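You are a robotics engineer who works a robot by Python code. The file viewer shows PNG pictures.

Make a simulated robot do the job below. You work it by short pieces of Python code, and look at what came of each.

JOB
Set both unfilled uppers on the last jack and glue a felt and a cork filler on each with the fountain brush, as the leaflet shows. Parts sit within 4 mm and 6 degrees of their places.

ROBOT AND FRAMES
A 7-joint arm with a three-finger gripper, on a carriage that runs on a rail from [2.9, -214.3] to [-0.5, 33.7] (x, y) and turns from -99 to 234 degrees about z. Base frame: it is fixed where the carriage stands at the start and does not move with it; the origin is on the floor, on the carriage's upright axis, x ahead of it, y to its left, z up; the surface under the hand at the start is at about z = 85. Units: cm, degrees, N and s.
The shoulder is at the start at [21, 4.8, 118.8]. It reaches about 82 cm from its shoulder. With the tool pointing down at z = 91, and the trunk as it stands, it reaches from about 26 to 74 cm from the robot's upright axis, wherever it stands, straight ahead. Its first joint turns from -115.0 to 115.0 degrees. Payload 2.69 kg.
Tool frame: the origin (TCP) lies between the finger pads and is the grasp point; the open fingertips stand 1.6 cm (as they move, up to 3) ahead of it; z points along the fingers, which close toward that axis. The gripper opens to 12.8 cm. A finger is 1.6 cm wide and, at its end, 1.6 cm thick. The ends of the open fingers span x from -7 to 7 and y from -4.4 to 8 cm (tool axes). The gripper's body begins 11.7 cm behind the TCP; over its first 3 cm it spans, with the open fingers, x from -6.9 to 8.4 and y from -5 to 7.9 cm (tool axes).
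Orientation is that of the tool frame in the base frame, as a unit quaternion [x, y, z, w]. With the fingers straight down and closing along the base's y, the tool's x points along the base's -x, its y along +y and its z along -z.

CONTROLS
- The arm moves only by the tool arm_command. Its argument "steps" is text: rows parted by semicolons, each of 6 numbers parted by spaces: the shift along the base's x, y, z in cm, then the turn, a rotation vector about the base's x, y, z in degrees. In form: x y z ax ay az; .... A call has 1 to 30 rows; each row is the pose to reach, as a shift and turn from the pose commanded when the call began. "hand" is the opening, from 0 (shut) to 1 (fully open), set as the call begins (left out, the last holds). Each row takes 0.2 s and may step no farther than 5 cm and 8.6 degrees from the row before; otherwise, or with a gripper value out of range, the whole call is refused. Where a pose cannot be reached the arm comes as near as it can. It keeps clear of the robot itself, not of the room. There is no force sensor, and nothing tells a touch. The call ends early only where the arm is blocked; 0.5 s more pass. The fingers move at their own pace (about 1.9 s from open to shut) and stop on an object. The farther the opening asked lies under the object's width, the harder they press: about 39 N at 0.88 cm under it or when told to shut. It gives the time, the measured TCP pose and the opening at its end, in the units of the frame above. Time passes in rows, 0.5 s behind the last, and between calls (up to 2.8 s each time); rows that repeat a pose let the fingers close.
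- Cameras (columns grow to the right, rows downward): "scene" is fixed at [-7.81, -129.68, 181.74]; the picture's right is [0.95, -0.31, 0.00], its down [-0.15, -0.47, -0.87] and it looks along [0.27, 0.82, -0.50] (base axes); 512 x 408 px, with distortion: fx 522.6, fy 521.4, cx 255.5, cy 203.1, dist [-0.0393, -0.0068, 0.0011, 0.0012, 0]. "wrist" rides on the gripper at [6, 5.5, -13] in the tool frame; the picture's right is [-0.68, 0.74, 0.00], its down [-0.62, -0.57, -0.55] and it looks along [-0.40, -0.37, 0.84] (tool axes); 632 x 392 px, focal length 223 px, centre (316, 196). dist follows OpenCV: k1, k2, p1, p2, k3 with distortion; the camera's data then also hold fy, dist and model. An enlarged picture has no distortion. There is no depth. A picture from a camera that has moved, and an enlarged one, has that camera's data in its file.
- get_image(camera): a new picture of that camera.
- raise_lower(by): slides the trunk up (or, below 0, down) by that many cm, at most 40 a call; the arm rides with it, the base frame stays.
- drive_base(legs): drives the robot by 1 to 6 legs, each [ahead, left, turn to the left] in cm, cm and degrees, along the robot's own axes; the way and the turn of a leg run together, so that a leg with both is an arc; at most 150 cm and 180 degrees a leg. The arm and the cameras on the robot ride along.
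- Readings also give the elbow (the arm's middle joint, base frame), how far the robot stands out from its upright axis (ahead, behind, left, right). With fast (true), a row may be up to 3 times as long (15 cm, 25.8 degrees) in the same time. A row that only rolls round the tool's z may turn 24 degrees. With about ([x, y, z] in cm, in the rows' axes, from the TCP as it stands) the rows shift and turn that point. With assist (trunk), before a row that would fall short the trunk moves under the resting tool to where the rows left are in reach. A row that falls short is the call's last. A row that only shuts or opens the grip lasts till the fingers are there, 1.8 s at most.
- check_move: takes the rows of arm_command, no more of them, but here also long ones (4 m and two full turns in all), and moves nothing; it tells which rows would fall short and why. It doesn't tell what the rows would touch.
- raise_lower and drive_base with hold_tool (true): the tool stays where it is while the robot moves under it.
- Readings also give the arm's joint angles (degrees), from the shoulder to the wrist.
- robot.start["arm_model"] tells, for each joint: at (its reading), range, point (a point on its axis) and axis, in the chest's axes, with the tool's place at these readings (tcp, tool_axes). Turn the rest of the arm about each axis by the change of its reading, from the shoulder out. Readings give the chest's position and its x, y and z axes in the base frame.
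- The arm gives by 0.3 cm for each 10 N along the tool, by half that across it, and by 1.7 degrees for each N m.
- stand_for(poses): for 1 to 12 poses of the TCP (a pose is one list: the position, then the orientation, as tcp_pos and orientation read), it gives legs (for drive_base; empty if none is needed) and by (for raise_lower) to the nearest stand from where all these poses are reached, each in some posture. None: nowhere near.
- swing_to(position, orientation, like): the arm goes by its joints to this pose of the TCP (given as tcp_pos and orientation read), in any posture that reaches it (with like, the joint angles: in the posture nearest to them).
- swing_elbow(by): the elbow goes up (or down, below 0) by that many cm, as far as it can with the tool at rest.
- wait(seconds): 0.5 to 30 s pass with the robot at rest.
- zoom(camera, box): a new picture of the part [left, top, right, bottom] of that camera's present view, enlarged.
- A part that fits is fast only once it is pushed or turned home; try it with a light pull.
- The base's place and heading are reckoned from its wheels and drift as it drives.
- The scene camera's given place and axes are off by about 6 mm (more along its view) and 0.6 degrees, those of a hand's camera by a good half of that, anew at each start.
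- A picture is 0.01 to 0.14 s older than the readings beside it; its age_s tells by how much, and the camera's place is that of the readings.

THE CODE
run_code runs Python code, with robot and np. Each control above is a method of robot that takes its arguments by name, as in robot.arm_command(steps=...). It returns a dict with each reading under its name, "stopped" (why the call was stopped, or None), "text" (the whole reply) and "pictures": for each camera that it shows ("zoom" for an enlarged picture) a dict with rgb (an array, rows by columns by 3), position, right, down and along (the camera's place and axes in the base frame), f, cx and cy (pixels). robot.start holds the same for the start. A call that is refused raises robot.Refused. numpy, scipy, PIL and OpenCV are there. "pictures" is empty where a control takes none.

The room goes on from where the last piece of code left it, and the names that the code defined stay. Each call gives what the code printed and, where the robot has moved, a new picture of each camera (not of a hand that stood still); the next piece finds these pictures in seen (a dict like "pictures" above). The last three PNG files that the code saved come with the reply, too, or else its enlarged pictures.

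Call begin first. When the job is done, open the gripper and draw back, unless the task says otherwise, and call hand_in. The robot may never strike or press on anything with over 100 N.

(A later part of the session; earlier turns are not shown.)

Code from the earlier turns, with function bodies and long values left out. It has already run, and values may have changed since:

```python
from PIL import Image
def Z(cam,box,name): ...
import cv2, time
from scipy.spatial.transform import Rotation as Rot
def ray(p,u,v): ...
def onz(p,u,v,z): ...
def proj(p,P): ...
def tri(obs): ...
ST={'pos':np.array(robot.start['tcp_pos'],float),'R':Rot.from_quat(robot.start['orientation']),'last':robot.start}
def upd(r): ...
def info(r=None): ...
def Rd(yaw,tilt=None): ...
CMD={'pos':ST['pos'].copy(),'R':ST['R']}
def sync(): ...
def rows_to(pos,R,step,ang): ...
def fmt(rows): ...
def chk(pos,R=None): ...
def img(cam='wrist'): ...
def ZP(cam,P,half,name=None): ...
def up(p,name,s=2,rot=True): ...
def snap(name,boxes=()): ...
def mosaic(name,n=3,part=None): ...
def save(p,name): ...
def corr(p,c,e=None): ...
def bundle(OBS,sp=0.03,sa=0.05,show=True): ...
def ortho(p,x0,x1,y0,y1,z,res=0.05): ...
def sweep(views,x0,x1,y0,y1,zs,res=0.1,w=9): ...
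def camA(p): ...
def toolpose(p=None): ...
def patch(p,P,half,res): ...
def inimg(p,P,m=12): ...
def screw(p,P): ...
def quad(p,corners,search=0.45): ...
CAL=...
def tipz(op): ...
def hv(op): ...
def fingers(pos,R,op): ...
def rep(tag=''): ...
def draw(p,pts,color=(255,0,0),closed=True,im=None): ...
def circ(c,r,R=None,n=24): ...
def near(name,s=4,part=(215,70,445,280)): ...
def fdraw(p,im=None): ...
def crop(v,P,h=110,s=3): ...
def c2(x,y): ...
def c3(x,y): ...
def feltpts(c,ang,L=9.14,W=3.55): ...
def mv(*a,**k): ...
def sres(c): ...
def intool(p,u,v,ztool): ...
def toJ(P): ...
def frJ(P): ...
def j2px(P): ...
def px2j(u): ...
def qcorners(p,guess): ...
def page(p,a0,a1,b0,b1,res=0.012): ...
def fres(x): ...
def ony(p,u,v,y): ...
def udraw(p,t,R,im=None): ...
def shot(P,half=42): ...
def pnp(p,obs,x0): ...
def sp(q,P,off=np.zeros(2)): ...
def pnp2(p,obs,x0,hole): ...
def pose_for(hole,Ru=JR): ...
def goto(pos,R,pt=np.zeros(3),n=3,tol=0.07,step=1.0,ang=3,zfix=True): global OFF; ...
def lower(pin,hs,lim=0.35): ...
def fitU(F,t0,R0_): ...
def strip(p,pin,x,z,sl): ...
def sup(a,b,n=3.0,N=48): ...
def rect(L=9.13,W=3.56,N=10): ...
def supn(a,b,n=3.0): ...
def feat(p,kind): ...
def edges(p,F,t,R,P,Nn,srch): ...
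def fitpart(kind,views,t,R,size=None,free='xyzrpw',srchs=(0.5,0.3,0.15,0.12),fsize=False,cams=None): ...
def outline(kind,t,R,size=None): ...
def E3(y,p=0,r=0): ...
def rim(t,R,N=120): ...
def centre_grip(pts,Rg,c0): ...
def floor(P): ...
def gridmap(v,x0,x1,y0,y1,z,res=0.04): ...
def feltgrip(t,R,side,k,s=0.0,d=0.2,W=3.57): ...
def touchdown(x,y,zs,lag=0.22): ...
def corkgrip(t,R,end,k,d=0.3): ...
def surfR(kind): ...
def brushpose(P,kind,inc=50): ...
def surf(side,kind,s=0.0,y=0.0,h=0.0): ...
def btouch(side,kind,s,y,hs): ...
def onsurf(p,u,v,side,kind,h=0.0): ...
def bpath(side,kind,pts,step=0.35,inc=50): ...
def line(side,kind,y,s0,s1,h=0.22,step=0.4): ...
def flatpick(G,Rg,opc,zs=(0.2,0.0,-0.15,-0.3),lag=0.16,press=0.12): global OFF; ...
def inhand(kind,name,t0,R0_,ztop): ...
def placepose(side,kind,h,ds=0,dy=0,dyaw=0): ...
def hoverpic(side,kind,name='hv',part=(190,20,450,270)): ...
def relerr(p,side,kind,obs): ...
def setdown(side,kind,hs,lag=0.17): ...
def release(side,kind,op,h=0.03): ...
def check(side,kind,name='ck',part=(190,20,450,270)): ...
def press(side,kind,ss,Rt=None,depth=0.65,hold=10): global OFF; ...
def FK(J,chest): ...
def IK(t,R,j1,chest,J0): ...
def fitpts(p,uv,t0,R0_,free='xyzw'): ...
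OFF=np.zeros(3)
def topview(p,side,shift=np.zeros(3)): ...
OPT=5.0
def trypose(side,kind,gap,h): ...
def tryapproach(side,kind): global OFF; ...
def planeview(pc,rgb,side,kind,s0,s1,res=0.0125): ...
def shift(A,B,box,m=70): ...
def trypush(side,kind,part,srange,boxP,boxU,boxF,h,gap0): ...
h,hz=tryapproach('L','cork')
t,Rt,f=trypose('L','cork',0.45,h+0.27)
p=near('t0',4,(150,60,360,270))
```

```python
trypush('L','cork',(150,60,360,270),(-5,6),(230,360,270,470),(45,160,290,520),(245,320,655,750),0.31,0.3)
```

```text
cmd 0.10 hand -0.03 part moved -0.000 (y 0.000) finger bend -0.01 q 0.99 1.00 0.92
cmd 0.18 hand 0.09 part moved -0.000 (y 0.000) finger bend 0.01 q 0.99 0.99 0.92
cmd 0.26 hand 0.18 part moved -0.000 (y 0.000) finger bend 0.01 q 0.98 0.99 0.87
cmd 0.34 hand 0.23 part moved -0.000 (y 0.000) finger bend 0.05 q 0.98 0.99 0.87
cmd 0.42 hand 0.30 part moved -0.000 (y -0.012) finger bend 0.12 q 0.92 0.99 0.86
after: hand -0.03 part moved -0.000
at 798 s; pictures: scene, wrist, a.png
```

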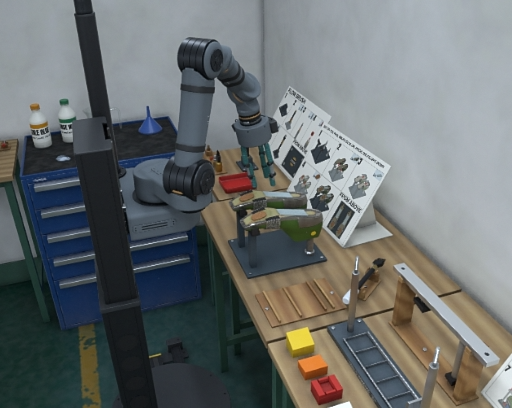

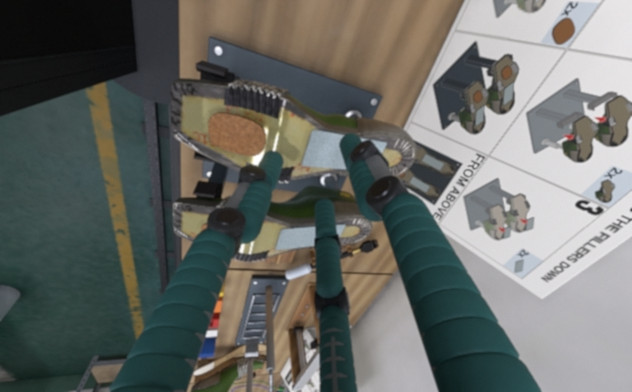

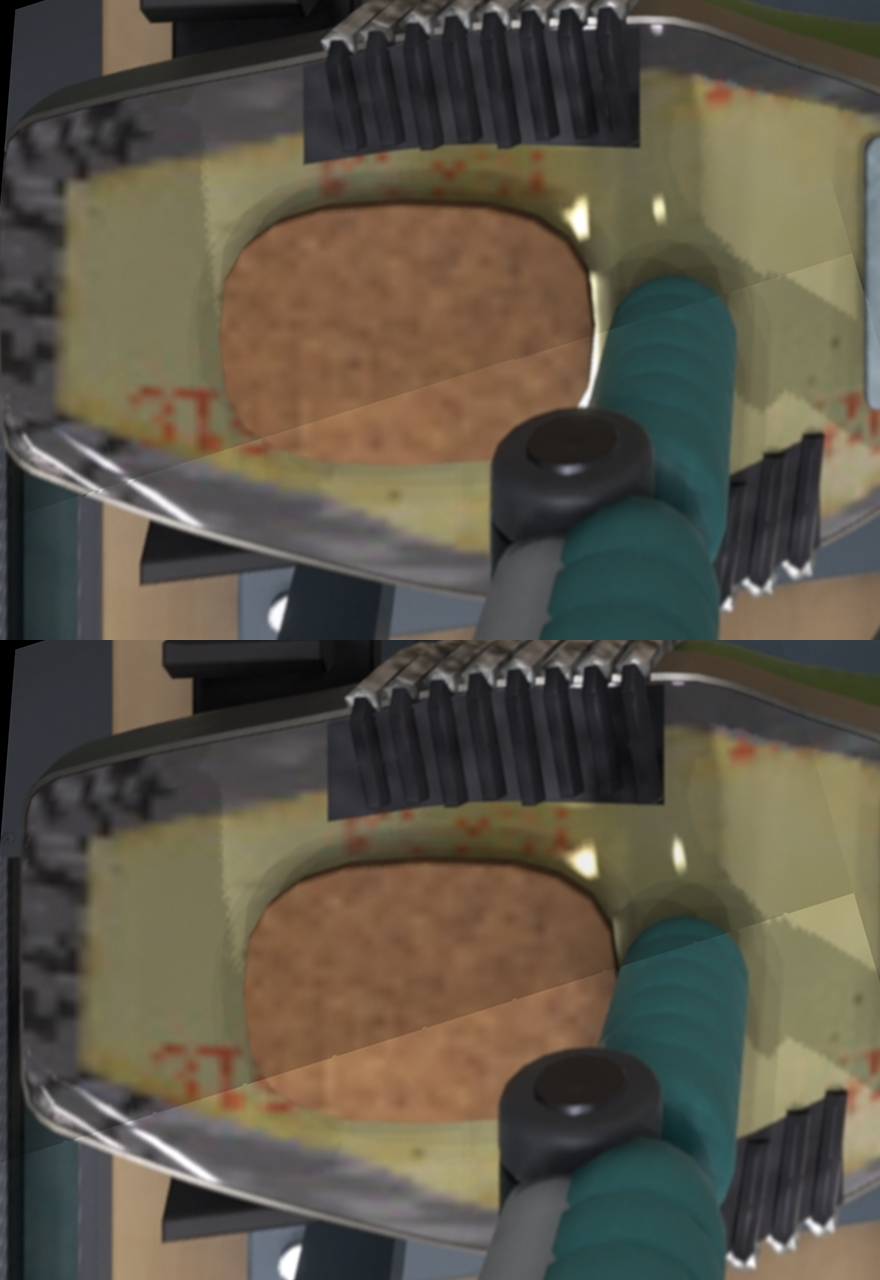

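```python
h,hz=tryapproach('L','felt')
hF=h+0.3
t,Rt,f=trypose('L','felt',0.45,hF); mv(t+OFF,Rt,step=0.25,hold=1,quiet=True); rep()
PF=(290,10,500,220)
p=near('t0',4,PF); save(p,'a.png'); save(planeview(p,p['rgb'],'L','felt',-8,3),'b.png')
```

```text
every row is in reach
at [ 37.28   5.08 104.36] want [ 37.26   5.07 104.34] rot [ 0.27 -0.56  0.53] OFF [-0.03 -0.11  0.11] J [64.6, -98.7, 22.6, 108.5, -11.1, 70.5, 98.4]
h 0.45 tip [-5.97 -0.16  0.38]
h 0.25 tip [-5.94 -0.09  0.36]
h 0.1 tip [-5.95  0.01  0.14]
h -0.03 tip [-5.82  0.02 -0.02]
h -0.15 tip [-5.78  0.02 -0.06]
h -0.28 tip [-5.75  0.    0.02]
 cmd [ 34.54   4.92 107.36] is [ 34.51   4.83 107.31] err [-0.03 -0.08 -0.05] rot [ 0.21 -0.62  0.54] open 5.01
at 809 s; pictures: scene, wrist, a.png, b.png
```

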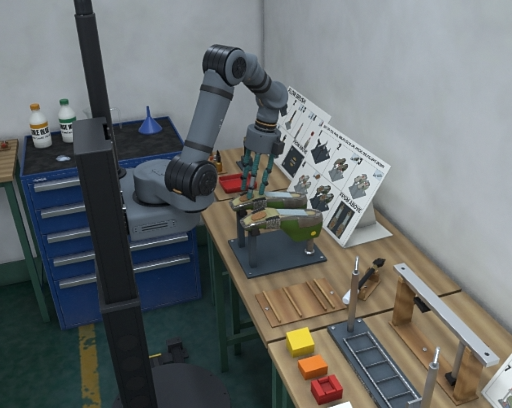

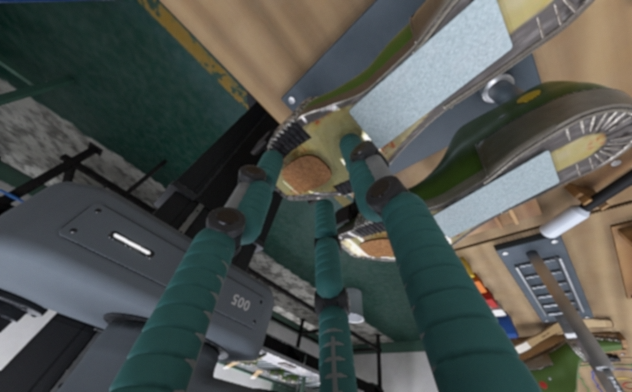

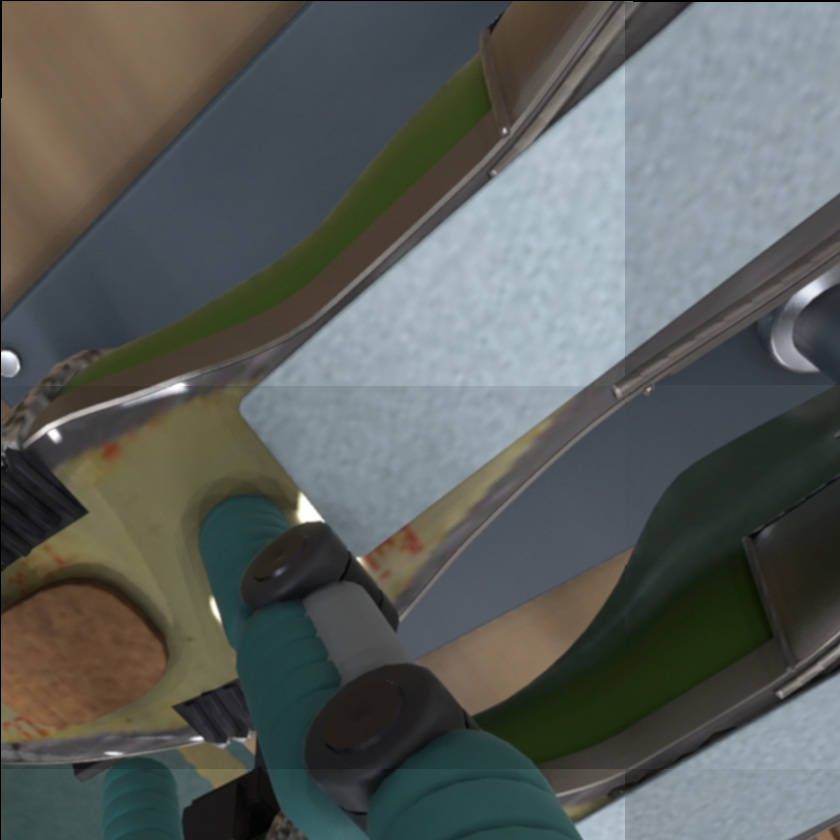

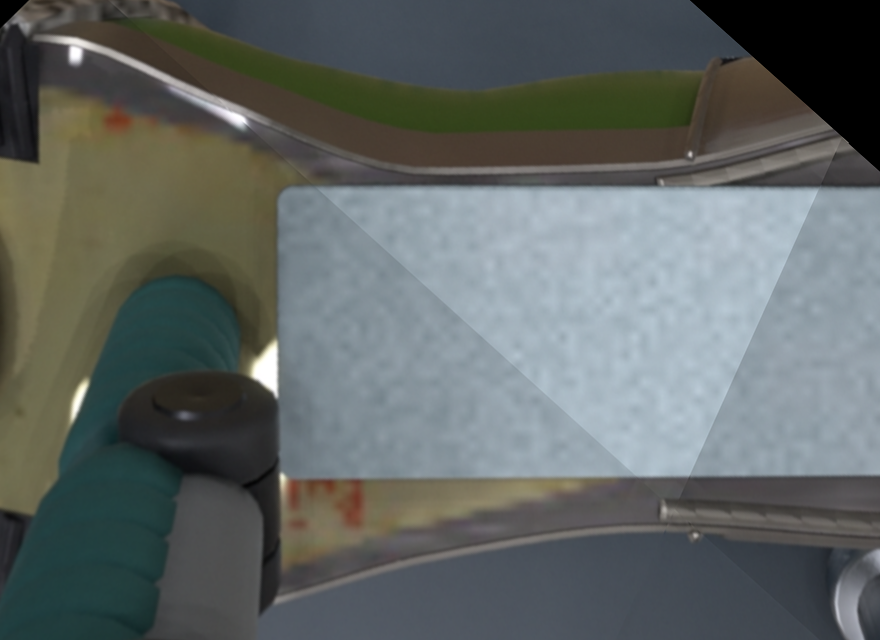

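```python
trypush('L','felt',PF,(-8,3),(330,465,370,470),(485,555,630,760),(268,330,110,240),0.04,0.5)
```

```text
cmd 0.30 hand 0.21 part moved 0.000 (y 0.000) finger bend -0.00 q 0.97 0.97 0.95
cmd 0.38 hand 0.33 part moved 0.013 (y 0.000) finger bend -0.00 q 0.97 0.96 0.90
cmd 0.46 hand 0.43 part moved 0.000 (y 0.000) finger bend 0.01 q 0.96 0.95 0.80
cmd 0.54 hand 0.48 part moved 0.000 (y 0.000) finger bend 0.06 q 0.97 0.95 0.80
cmd 0.62 hand 0.58 part moved 0.000 (y 0.000) finger bend 0.16 q 0.96 0.95 0.79
after: hand 0.01 part moved 0.013
at 815 s; pictures: scene, wrist, a.png
```

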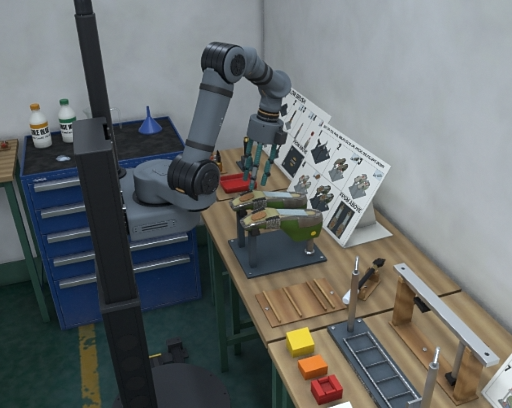

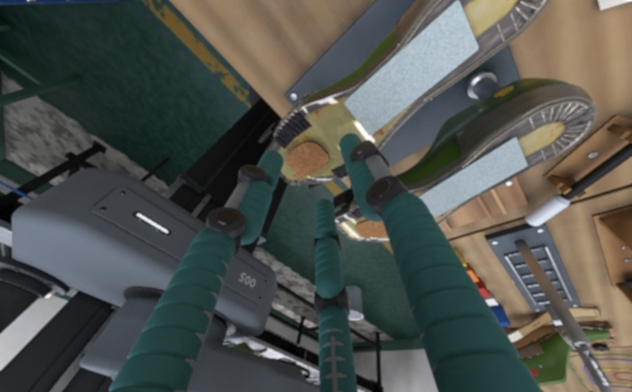

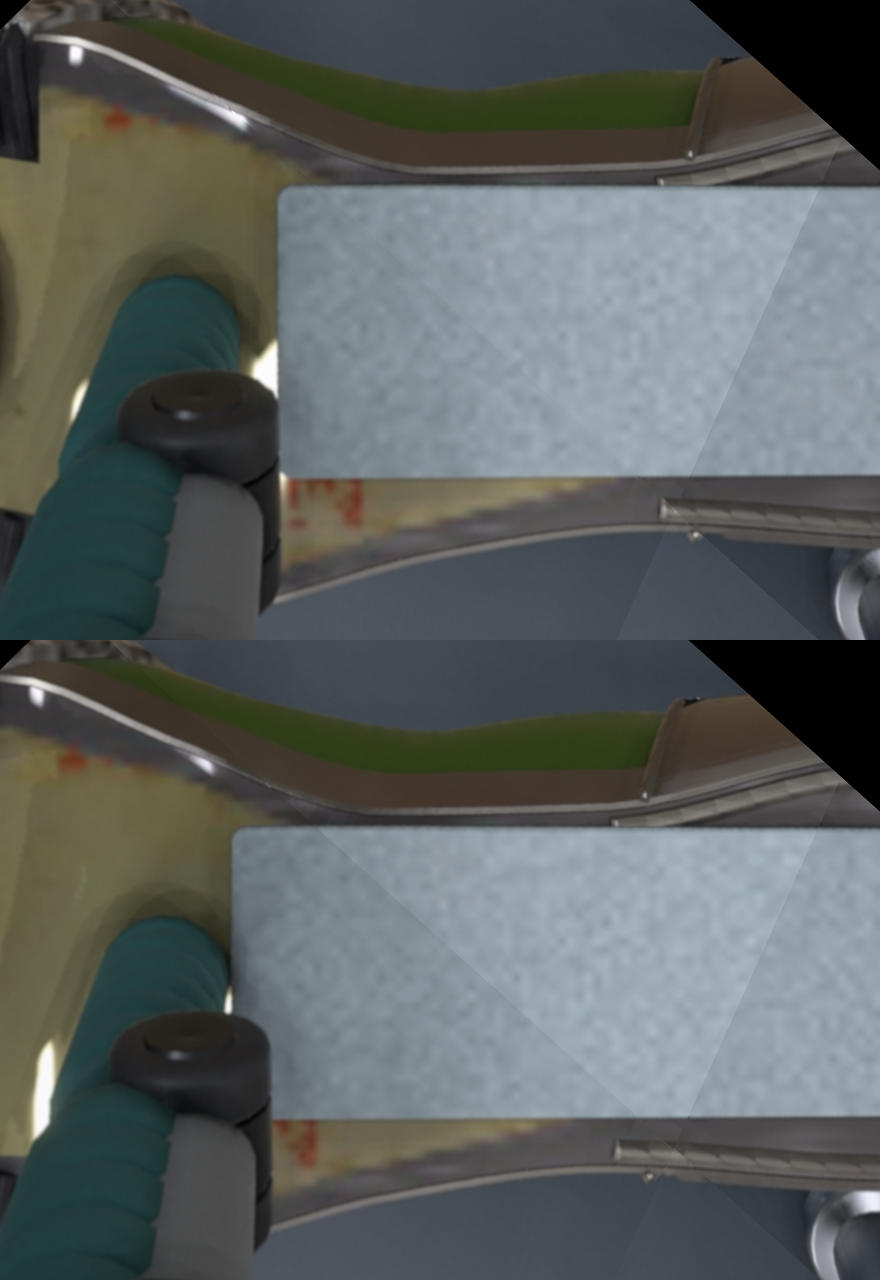

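```python
h,hz=tryapproach('R','felt')
hF=h+0.3
t,Rt,f=trypose('R','felt',0.45,hF); mv(t+OFF,Rt,step=0.25,hold=1,quiet=True); rep()
p=near('t0',4,PF); save(planeview(p,p['rgb'],'R','felt',-8,3),'b.png')
```

```text
every row is in reach
at [ 37.34  -6.59 104.29] want [ 37.43  -6.59 104.34] rot [ 0.27 -0.53  0.39] OFF [ 0.05 -0.08  0.09] J [71.3, -86.5, 17.5, 116.0, -15.3, 69.6, 82.4]
h 0.45 tip [-5.75  0.11  0.54]
h 0.25 tip [-5.89  0.07  0.27]
h 0.1 tip [-5.77  0.14  0.26]
h -0.03 tip [-5.77  0.16  0.16]
 cmd [ 34.85  -6.71 107.59] is [ 34.81  -6.55 107.5 ] err [-0.03  0.16 -0.09] rot [ 0.26 -0.51  0.44] open 5.02
at 823 s; pictures: scene, wrist, b.png
```

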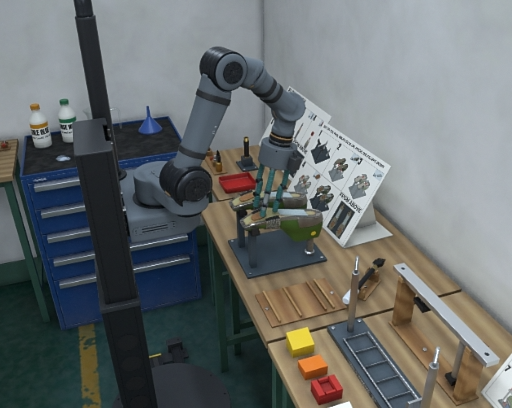

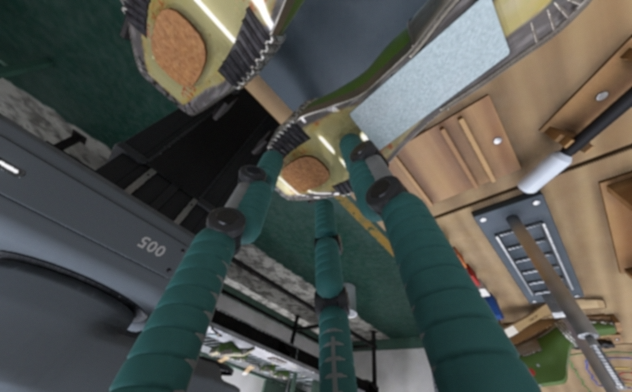

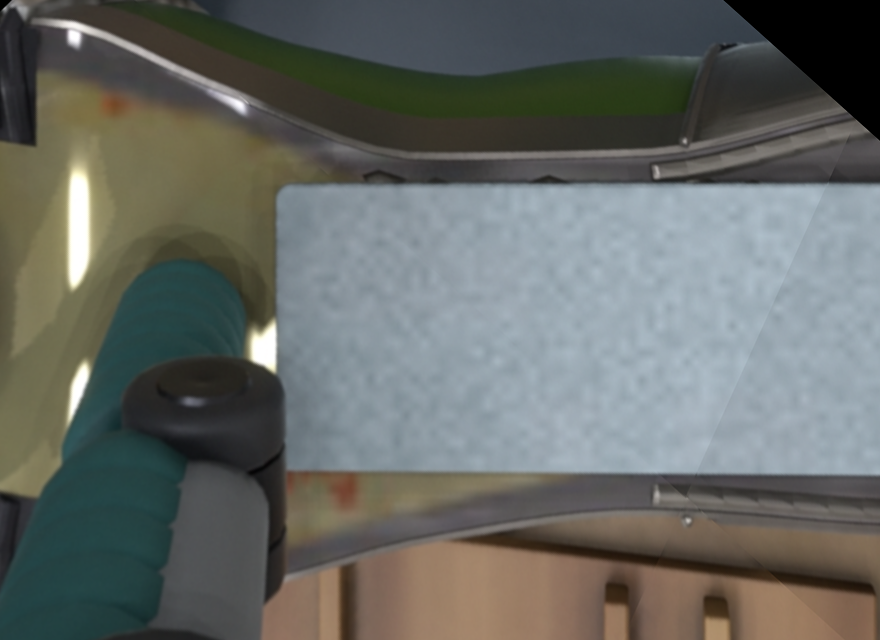

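```python
trypush('R','felt',PF,(-8,3),(320,455,370,470),(470,540,625,760),(252,315,115,245),-0.02,0.42)
```

```text
cmd 0.22 hand 0.21 part moved 0.000 (y 0.000) finger bend 0.20 q 0.97 0.97 0.98
after: hand 0.03 part moved 0.000
at 827 s; pictures: scene, wrist, a.png
```

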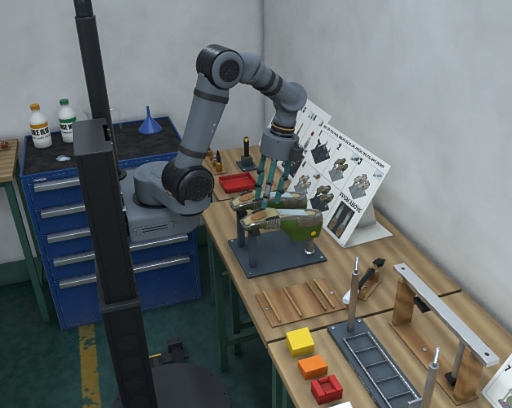

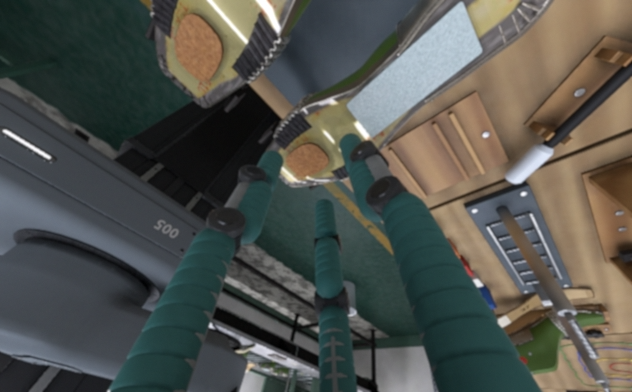

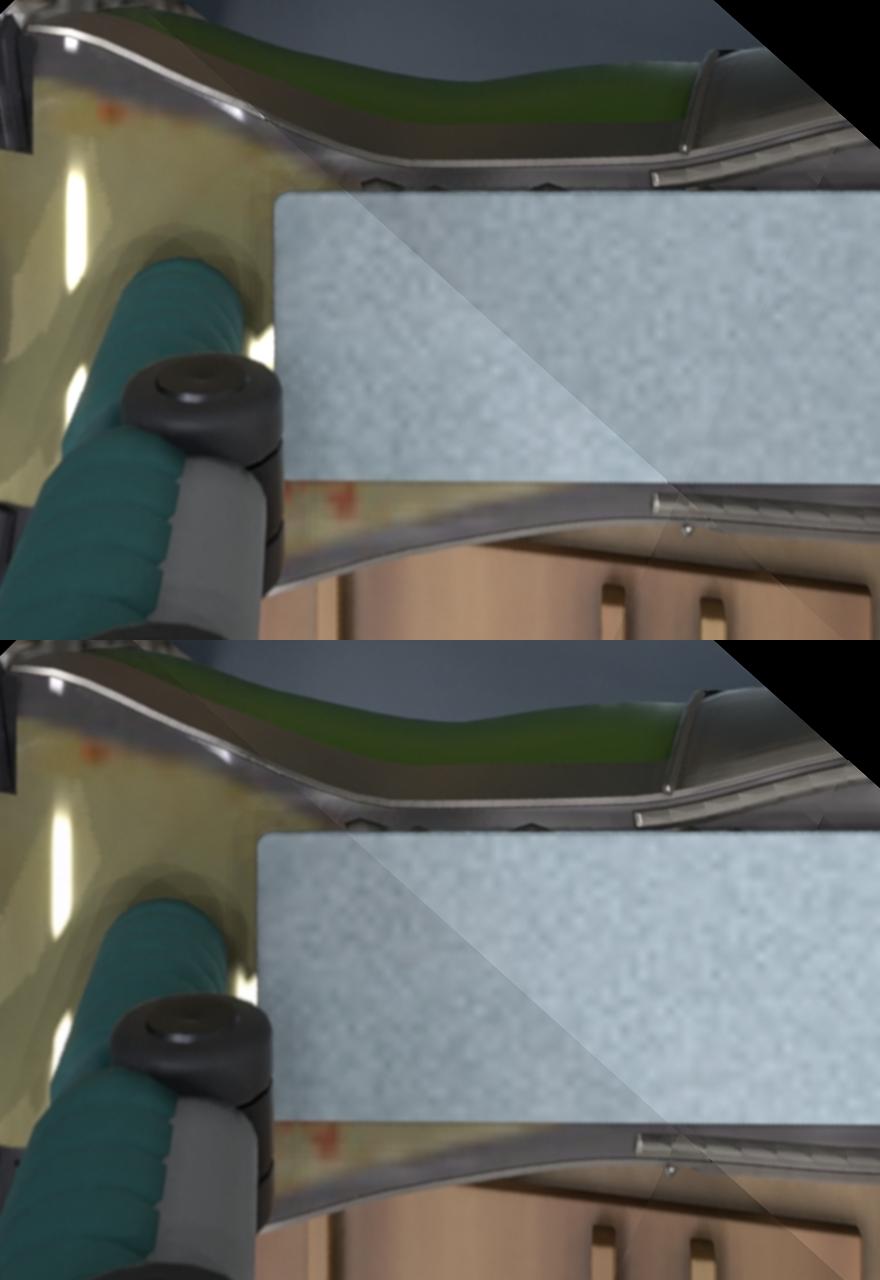

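```python
t,Rt,f=trypose('R','felt',0.45,0.6); mv(t+OFF,Rt,step=0.8,quiet=True)
trypush('R','felt',PF,(-8,3),(320,455,370,470),(470,540,625,760),(252,315,115,245),0.14,0.42)
```

```text
cmd 0.22 hand 0.23 part moved -0.013 (y 0.000) finger bend 0.01 q 0.98 0.98 0.74
cmd 0.30 hand 0.35 part moved 0.000 (y 0.000) finger bend 0.03 q 0.98 0.97 0.58
cmd 0.38 hand 0.35 part moved 0.000 (y 0.000) finger bend 0.03 q 0.98 0.95 0.58
cmd 0.46 hand 0.41 part moved 0.000 (y -0.013) finger bend 0.09 q 0.98 0.95 0.53
cmd 0.54 hand 0.54 part moved 0.000 (y 0.000) finger bend 0.20 q 0.98 0.94 0.54
after: hand 0.01 part moved 0.000
at 834 s; pictures: scene, wrist, a.png
```

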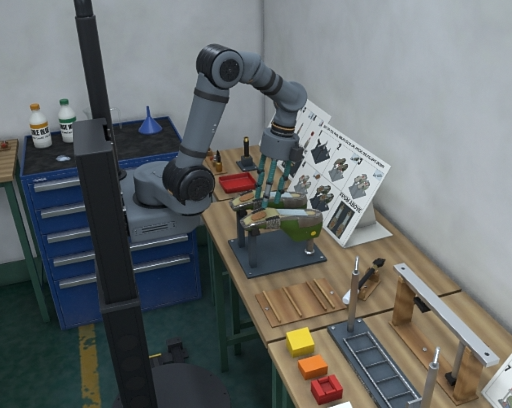

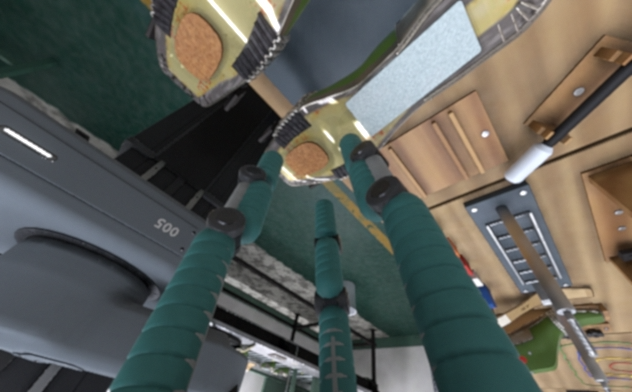

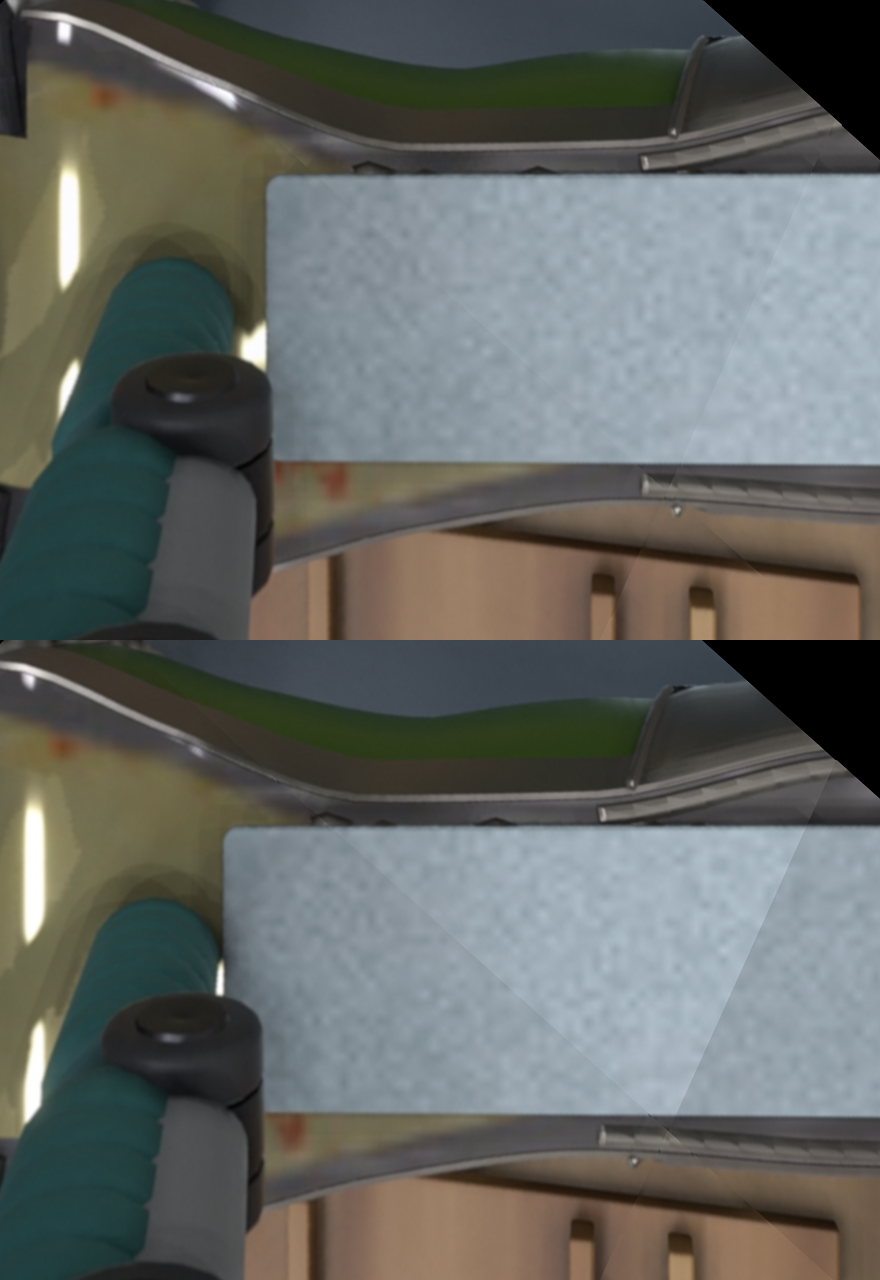

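```python
mv(CMD['pos']+[1,0,4],step=1.5,quiet=True)
chk([42,-8,124],Rd(-50)); mv([42,-8,124],Rd(-50),step=2,ang=4,quiet=True,hand=1.0,hold=4); info()
robot.wait(seconds=5)
s0=robot.start['pictures']['scene']['rgb']; s1=robot.get_image(camera='scene')['pictures']['scene']['rgb']
Image.fromarray(np.hstack([s0,s1])).resize((1843,734),Image.LANCZOS).save('a.png')
q=robot.zoom(camera='scene',box=[215,175,395,320])['pictures']['zoom']; up(q,'b.png',2,False)
p=near('end',3,(170,10,480,230)); save(p,'c.png')
```

```text
every row is in reach
t 838.0 pos [41.96, -8.0, 123.83] q [0.42, 0.907, 0.001, 0.001] open 12.74 J [61.1, -72.5, 3.5, 92.6, -31.1, 100.8, 29.9] elb [18.88, -12.68, 150.85] stopped None
at 843 s; pictures: scene, wrist, a.png, b.png, c.png
```

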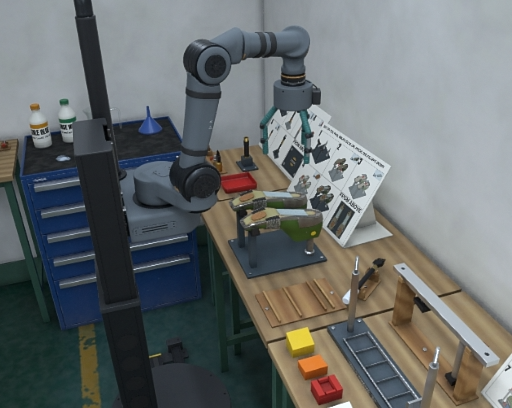

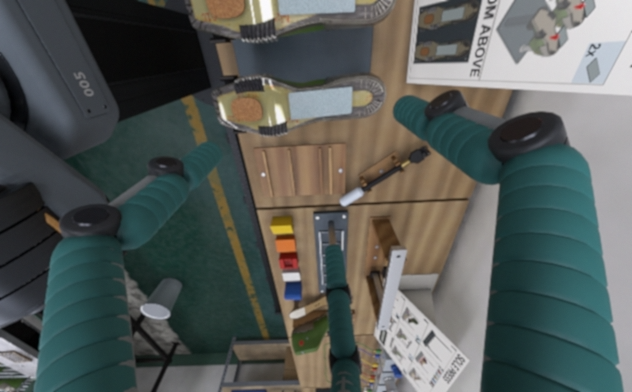

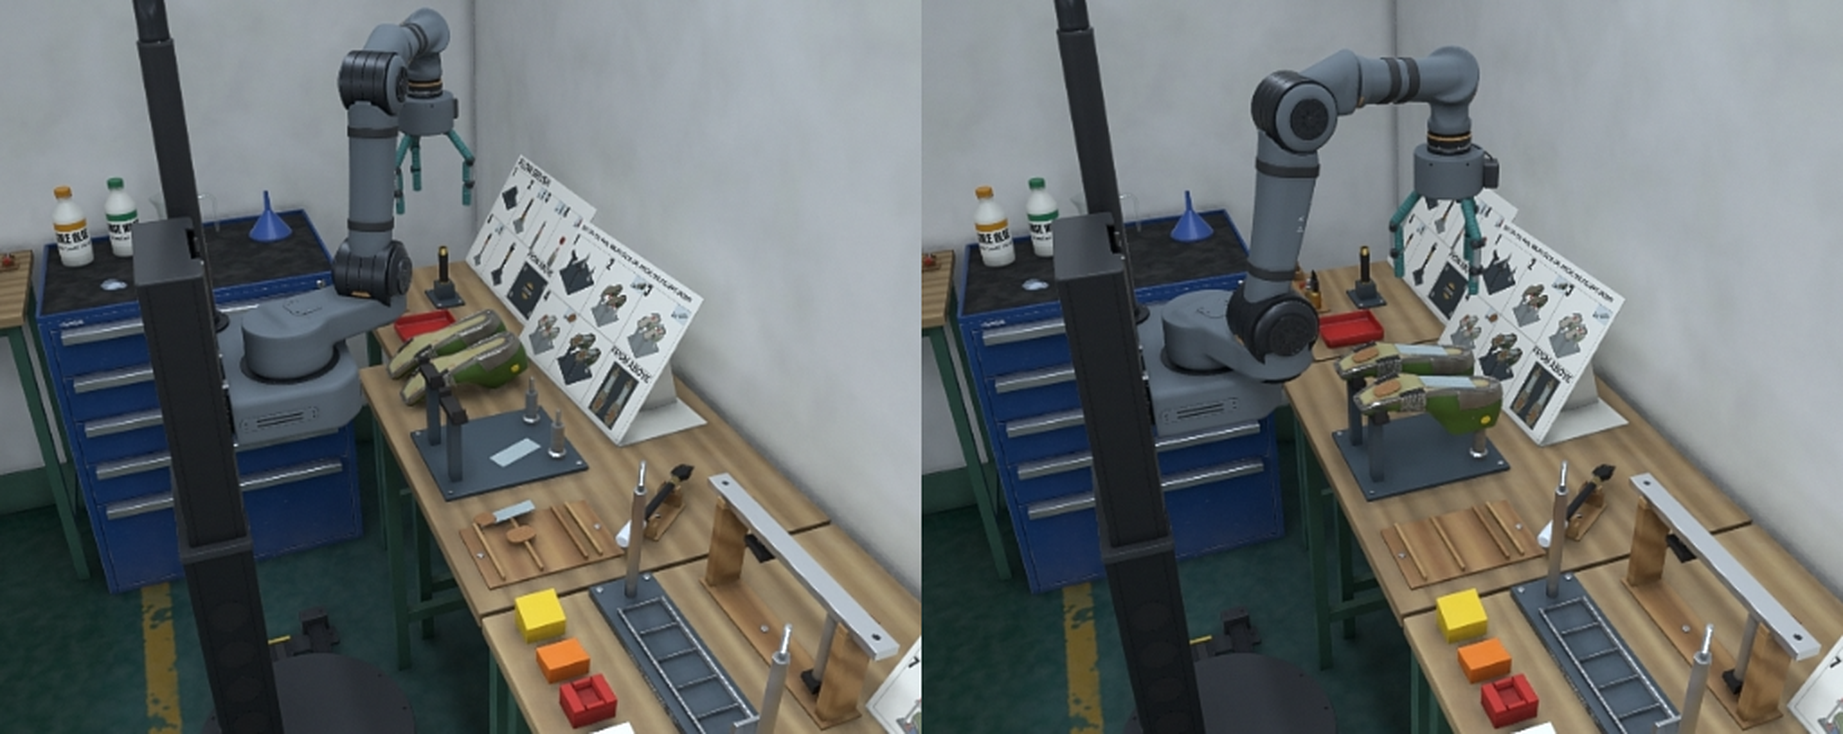

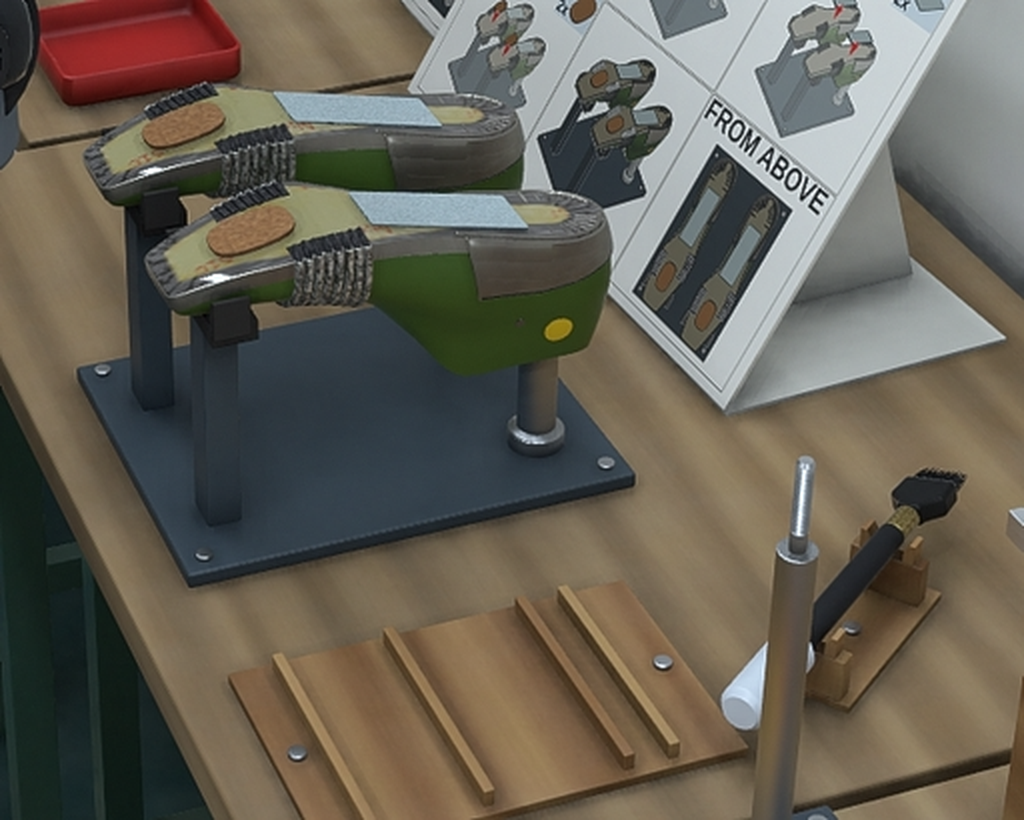

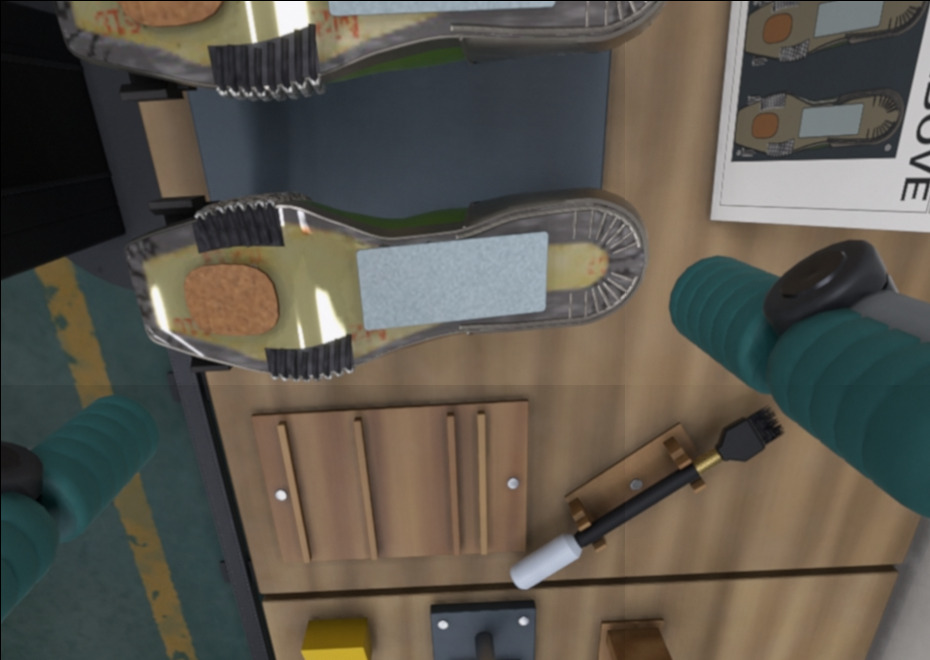

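Request:
hand_in()

```text
Handed in.
```

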